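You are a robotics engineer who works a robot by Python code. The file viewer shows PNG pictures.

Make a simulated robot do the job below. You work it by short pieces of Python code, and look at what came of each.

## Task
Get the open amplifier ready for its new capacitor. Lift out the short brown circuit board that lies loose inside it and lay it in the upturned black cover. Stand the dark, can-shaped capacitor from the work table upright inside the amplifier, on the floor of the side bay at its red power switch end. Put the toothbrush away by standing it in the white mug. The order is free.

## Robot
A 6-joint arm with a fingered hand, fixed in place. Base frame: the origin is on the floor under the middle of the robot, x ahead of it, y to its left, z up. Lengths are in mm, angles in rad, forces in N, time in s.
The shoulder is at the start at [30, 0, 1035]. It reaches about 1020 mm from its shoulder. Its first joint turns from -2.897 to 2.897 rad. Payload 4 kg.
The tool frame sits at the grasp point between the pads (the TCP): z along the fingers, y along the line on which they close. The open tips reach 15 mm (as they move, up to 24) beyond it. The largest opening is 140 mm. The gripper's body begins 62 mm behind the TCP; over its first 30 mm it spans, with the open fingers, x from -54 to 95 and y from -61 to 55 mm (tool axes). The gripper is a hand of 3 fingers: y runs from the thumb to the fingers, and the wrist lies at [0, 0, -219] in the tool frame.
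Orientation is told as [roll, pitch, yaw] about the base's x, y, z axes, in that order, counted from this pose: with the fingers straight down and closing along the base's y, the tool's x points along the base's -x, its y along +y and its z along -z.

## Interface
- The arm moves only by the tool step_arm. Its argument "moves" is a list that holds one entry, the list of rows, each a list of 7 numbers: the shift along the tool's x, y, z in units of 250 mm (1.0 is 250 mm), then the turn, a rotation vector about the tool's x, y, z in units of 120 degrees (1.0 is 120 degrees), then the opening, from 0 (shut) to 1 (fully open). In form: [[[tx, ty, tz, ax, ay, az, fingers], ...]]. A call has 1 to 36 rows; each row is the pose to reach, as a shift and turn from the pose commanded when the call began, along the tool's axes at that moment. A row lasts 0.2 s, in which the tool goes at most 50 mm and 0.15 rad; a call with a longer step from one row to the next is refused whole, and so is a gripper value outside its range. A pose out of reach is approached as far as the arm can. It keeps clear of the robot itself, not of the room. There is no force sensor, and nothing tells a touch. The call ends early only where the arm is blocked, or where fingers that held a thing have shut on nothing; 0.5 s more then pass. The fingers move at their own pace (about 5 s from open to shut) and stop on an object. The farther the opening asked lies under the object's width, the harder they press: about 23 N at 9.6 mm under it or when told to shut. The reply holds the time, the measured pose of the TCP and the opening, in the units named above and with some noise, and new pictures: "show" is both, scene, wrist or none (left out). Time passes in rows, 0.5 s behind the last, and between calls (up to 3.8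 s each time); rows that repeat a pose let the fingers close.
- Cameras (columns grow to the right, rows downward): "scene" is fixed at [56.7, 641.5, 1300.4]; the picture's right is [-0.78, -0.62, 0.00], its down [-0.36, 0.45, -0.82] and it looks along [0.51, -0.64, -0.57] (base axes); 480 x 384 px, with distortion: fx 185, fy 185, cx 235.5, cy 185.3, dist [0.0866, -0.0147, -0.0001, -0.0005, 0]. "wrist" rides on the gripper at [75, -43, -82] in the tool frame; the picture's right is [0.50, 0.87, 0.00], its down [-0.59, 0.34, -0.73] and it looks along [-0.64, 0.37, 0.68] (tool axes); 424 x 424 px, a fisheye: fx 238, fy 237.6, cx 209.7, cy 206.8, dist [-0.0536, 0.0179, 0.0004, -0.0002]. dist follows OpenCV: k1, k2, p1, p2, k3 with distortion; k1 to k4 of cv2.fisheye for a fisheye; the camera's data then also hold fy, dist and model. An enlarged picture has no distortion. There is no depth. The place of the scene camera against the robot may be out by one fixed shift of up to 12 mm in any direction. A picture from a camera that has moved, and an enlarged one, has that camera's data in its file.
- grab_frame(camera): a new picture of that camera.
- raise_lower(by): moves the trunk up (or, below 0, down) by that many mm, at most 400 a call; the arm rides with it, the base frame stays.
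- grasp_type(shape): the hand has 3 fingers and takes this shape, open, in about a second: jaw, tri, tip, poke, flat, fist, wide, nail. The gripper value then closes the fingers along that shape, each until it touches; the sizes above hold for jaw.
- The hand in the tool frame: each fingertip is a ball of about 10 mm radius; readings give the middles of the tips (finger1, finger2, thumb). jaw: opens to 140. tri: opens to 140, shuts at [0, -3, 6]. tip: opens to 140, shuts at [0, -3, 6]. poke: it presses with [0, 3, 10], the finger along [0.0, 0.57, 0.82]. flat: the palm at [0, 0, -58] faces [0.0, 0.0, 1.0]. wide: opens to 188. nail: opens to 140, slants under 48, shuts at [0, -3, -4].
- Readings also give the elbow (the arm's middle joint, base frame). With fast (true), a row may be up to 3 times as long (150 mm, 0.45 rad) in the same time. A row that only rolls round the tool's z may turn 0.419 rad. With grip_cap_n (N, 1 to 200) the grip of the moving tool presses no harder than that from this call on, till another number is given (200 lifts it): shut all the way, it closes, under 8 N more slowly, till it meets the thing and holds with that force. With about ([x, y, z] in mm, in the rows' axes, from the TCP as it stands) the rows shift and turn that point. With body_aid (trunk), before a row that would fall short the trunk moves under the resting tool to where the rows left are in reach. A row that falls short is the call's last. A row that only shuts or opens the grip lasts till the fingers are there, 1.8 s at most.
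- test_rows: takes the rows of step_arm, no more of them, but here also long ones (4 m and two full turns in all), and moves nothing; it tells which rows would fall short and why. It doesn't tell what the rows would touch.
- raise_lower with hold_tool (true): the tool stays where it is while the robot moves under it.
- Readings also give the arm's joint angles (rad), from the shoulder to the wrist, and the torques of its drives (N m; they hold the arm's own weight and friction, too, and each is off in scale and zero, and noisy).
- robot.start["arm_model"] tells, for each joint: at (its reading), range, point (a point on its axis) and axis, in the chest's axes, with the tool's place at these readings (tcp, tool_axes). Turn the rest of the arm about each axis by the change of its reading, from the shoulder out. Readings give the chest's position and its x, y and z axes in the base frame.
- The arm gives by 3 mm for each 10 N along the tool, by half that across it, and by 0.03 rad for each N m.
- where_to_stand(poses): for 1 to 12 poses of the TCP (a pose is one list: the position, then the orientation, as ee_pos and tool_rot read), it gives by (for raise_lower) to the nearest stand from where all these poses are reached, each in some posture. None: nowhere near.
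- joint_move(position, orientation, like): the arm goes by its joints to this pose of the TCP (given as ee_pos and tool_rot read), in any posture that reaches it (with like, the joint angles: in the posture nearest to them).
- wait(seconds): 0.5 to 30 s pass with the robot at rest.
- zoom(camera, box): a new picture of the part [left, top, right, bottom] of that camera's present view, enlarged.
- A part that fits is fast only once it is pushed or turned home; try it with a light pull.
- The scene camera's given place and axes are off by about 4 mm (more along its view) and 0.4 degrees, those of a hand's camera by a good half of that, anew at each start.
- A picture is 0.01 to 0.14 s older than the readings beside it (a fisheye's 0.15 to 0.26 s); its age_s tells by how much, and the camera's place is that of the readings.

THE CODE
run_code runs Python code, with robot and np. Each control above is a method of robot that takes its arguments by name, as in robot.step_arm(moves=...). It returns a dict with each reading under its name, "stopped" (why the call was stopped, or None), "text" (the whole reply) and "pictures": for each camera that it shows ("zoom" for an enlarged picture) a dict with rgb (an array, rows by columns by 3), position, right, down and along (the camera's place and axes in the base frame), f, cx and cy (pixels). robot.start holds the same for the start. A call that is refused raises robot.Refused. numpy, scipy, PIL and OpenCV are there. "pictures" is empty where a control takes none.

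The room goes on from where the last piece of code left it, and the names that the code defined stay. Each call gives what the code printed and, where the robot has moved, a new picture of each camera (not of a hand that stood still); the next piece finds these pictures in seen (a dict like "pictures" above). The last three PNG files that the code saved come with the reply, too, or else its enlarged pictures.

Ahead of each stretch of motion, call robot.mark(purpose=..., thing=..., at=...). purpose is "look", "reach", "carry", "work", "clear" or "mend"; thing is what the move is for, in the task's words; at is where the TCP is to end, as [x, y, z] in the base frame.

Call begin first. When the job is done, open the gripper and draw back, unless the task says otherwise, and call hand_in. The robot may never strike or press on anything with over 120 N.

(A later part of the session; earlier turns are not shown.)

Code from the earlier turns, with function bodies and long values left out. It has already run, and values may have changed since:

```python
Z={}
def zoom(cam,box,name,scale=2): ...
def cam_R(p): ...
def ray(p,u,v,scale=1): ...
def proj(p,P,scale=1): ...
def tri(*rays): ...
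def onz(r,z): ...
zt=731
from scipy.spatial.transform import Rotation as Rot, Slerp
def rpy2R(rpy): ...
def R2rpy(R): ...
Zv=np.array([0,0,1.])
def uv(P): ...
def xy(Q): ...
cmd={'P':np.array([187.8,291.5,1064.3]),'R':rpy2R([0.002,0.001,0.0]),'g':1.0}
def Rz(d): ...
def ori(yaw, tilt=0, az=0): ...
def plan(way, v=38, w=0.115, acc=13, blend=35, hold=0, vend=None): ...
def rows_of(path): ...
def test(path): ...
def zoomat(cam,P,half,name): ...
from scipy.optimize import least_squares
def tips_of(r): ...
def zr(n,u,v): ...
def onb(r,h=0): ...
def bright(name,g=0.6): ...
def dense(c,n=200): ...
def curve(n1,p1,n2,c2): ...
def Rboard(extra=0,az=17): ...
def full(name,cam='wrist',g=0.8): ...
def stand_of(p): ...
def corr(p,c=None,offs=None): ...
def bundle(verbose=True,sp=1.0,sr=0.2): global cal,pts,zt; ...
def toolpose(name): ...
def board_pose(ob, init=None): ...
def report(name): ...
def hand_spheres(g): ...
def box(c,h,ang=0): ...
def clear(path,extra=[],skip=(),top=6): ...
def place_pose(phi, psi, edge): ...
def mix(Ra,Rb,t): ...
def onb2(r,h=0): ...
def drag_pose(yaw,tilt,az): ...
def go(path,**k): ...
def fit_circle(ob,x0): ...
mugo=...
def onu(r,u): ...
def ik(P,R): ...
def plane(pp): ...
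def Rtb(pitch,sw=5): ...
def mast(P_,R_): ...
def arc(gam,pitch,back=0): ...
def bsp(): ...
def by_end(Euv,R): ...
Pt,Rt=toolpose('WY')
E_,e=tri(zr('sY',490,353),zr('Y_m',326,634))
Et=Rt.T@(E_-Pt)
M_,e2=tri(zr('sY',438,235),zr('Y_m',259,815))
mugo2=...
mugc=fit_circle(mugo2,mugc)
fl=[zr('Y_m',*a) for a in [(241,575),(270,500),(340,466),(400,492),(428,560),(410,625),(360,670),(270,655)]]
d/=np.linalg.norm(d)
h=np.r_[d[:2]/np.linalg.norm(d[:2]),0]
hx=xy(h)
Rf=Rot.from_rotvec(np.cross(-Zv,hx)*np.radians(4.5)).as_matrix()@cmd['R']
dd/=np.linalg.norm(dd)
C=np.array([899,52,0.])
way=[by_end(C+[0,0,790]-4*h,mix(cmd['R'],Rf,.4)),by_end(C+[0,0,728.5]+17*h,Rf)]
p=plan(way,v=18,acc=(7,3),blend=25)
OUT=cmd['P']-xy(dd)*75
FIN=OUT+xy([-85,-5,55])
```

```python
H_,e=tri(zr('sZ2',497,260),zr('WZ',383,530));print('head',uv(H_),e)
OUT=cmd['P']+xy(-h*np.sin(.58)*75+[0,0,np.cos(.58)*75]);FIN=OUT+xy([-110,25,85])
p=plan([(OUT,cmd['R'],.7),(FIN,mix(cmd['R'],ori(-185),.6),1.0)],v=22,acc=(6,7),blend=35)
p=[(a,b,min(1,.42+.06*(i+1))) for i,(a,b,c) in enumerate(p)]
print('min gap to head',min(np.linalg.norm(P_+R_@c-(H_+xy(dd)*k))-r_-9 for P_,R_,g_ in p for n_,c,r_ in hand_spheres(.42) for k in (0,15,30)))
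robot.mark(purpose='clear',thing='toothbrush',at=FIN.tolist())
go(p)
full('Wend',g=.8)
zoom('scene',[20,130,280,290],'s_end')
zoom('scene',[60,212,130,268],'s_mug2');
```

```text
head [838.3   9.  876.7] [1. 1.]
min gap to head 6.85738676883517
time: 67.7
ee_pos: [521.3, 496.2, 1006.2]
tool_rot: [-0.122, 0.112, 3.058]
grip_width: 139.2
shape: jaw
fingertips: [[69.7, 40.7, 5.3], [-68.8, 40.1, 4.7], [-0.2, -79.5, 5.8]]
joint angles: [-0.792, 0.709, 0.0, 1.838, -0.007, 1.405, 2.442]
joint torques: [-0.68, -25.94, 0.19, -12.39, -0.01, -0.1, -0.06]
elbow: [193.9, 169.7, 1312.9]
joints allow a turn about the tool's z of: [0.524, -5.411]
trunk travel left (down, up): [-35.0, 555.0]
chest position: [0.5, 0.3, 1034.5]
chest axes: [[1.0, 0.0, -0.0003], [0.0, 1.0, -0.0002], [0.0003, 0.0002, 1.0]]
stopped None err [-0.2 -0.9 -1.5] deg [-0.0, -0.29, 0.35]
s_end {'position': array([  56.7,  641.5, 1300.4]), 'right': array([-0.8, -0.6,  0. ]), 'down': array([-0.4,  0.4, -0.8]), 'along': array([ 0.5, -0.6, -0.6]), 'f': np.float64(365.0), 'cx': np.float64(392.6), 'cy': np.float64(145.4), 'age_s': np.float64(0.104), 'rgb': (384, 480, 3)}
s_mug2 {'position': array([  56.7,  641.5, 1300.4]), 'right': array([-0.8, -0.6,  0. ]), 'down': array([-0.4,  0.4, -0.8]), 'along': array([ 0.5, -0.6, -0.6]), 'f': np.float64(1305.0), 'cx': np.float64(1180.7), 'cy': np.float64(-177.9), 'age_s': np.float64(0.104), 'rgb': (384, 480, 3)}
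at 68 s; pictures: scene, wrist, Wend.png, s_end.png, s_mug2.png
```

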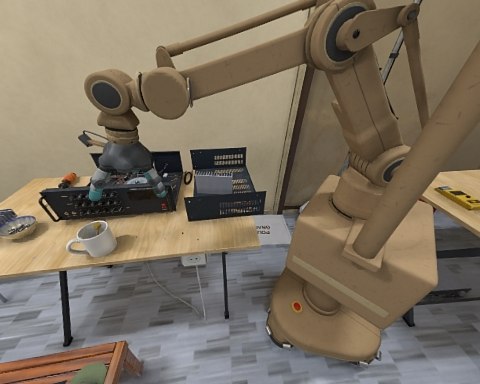

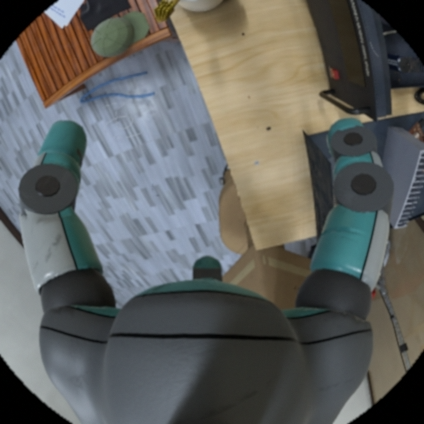

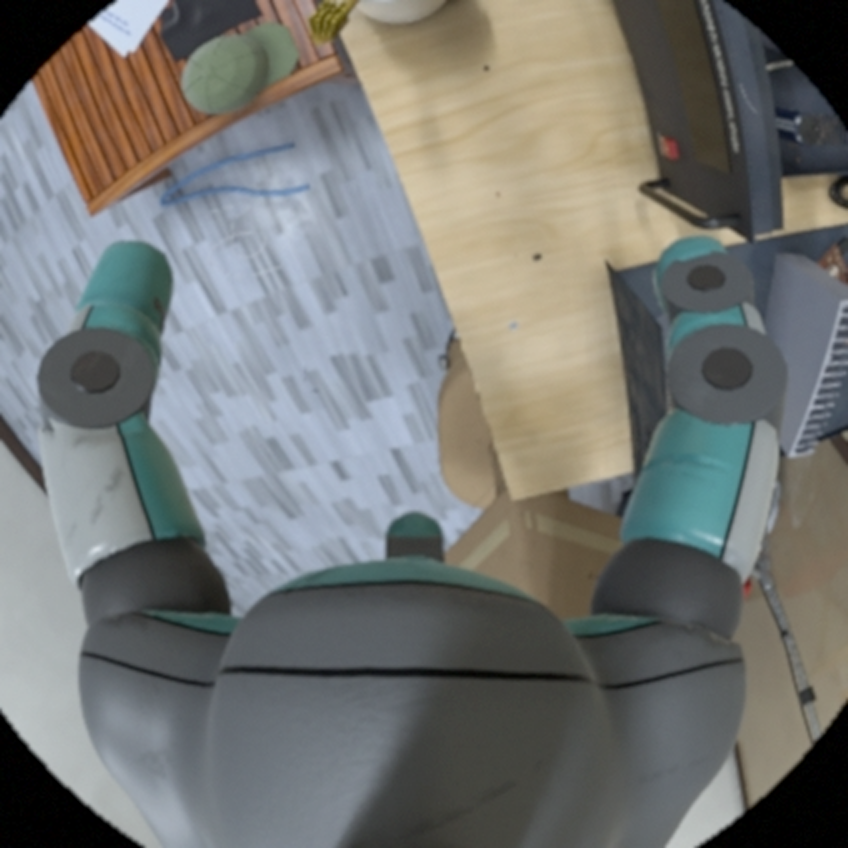

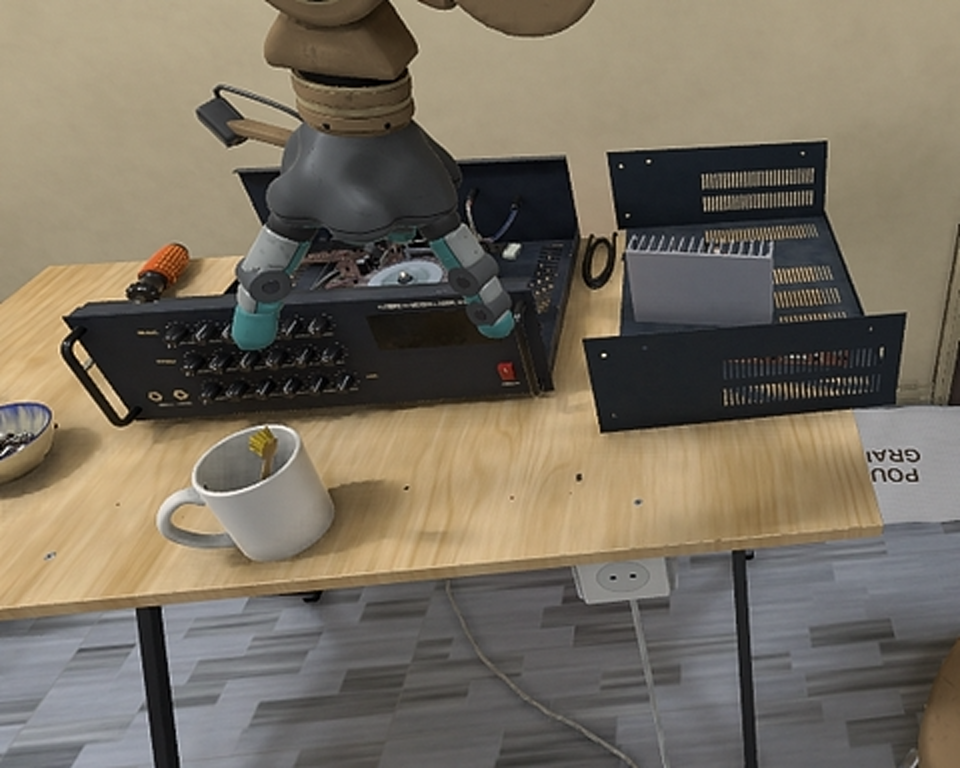

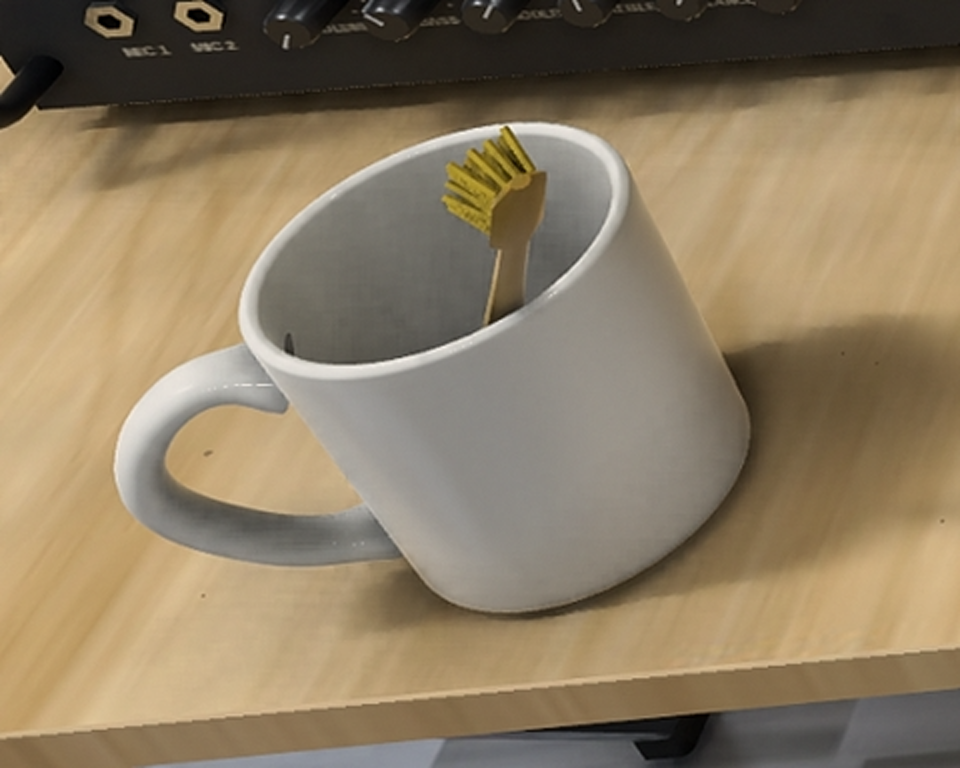

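```python
zoom('wrist',[370,35,424,89],'end_cap');bright('end_cap',.7)
print(proj(corr(Z['end_cap']),[xy([729.6,337,777]),xy([729.6,337,732.5])],2))
zoom('scene',[120,145,200,215],'s_amp2');
```

```text
end_cap {'position': array([ 589. ,  522.6, 1100.3]), 'right': array([ 0.4, -0.9, -0.1]), 'down': array([-0.7, -0.4,  0.6]), 'along': array([-0.6, -0.2, -0.8]), 'f': np.float64(291.8), 'cx': np.float64(-202.0), 'cy': np.float64(625.5), 'age_s': np.float64(0.213), 'rgb': (424, 424, 3)}
[[419.  651.9]
 [309.8 671.6]]
s_amp2 {'position': array([  56.7,  641.5, 1300.4]), 'right': array([-0.8, -0.6,  0. ]), 'down': array([-0.4,  0.4, -0.8]), 'along': array([ 0.5, -0.6, -0.6]), 'f': np.float64(1021.8), 'cx': np.float64(646.7), 'cy': np.float64(220.7), 'age_s': np.float64(0.104), 'rgb': (384, 480, 3)}
at 68 s; pictures: end_cap.png, s_amp2.png
```

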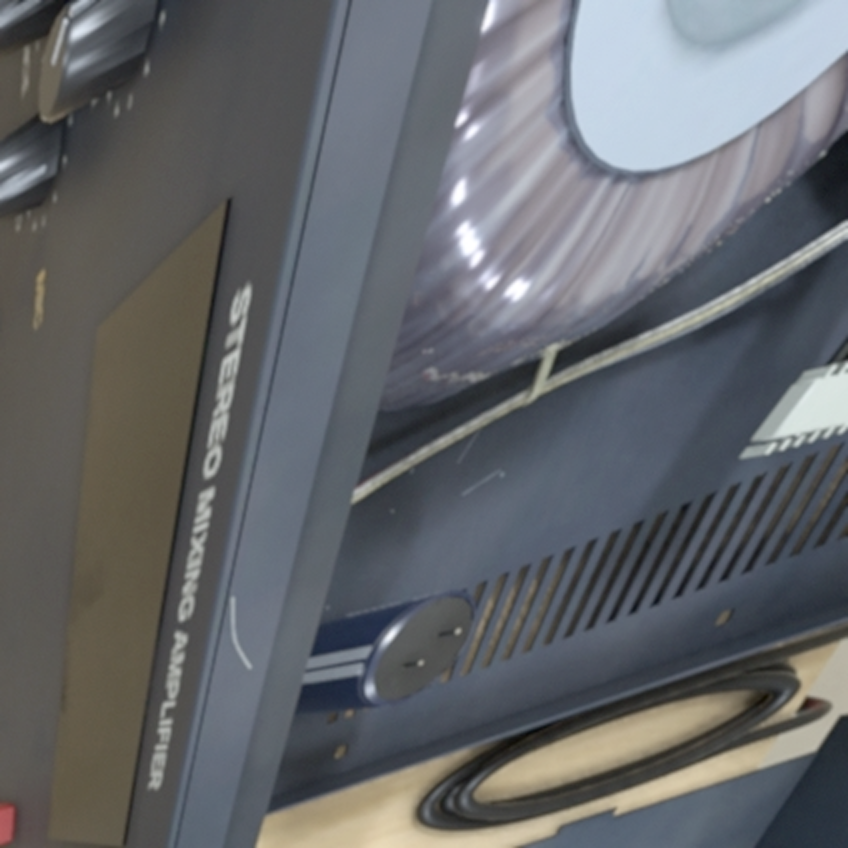

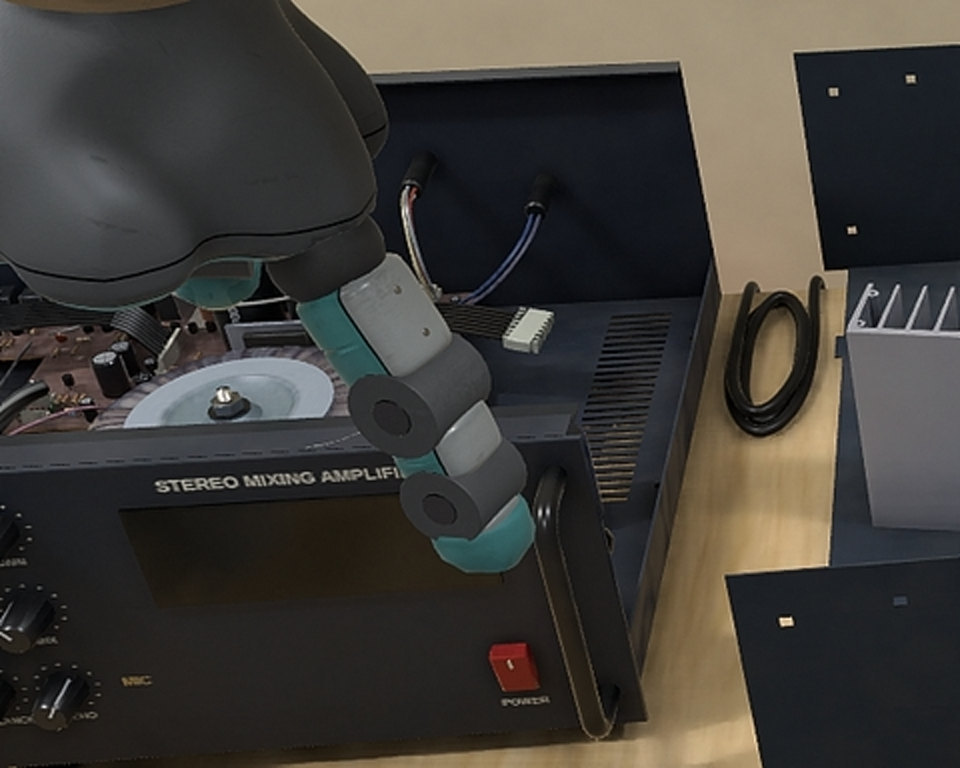

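Request:
hand_in()

```text
Handed in.
```

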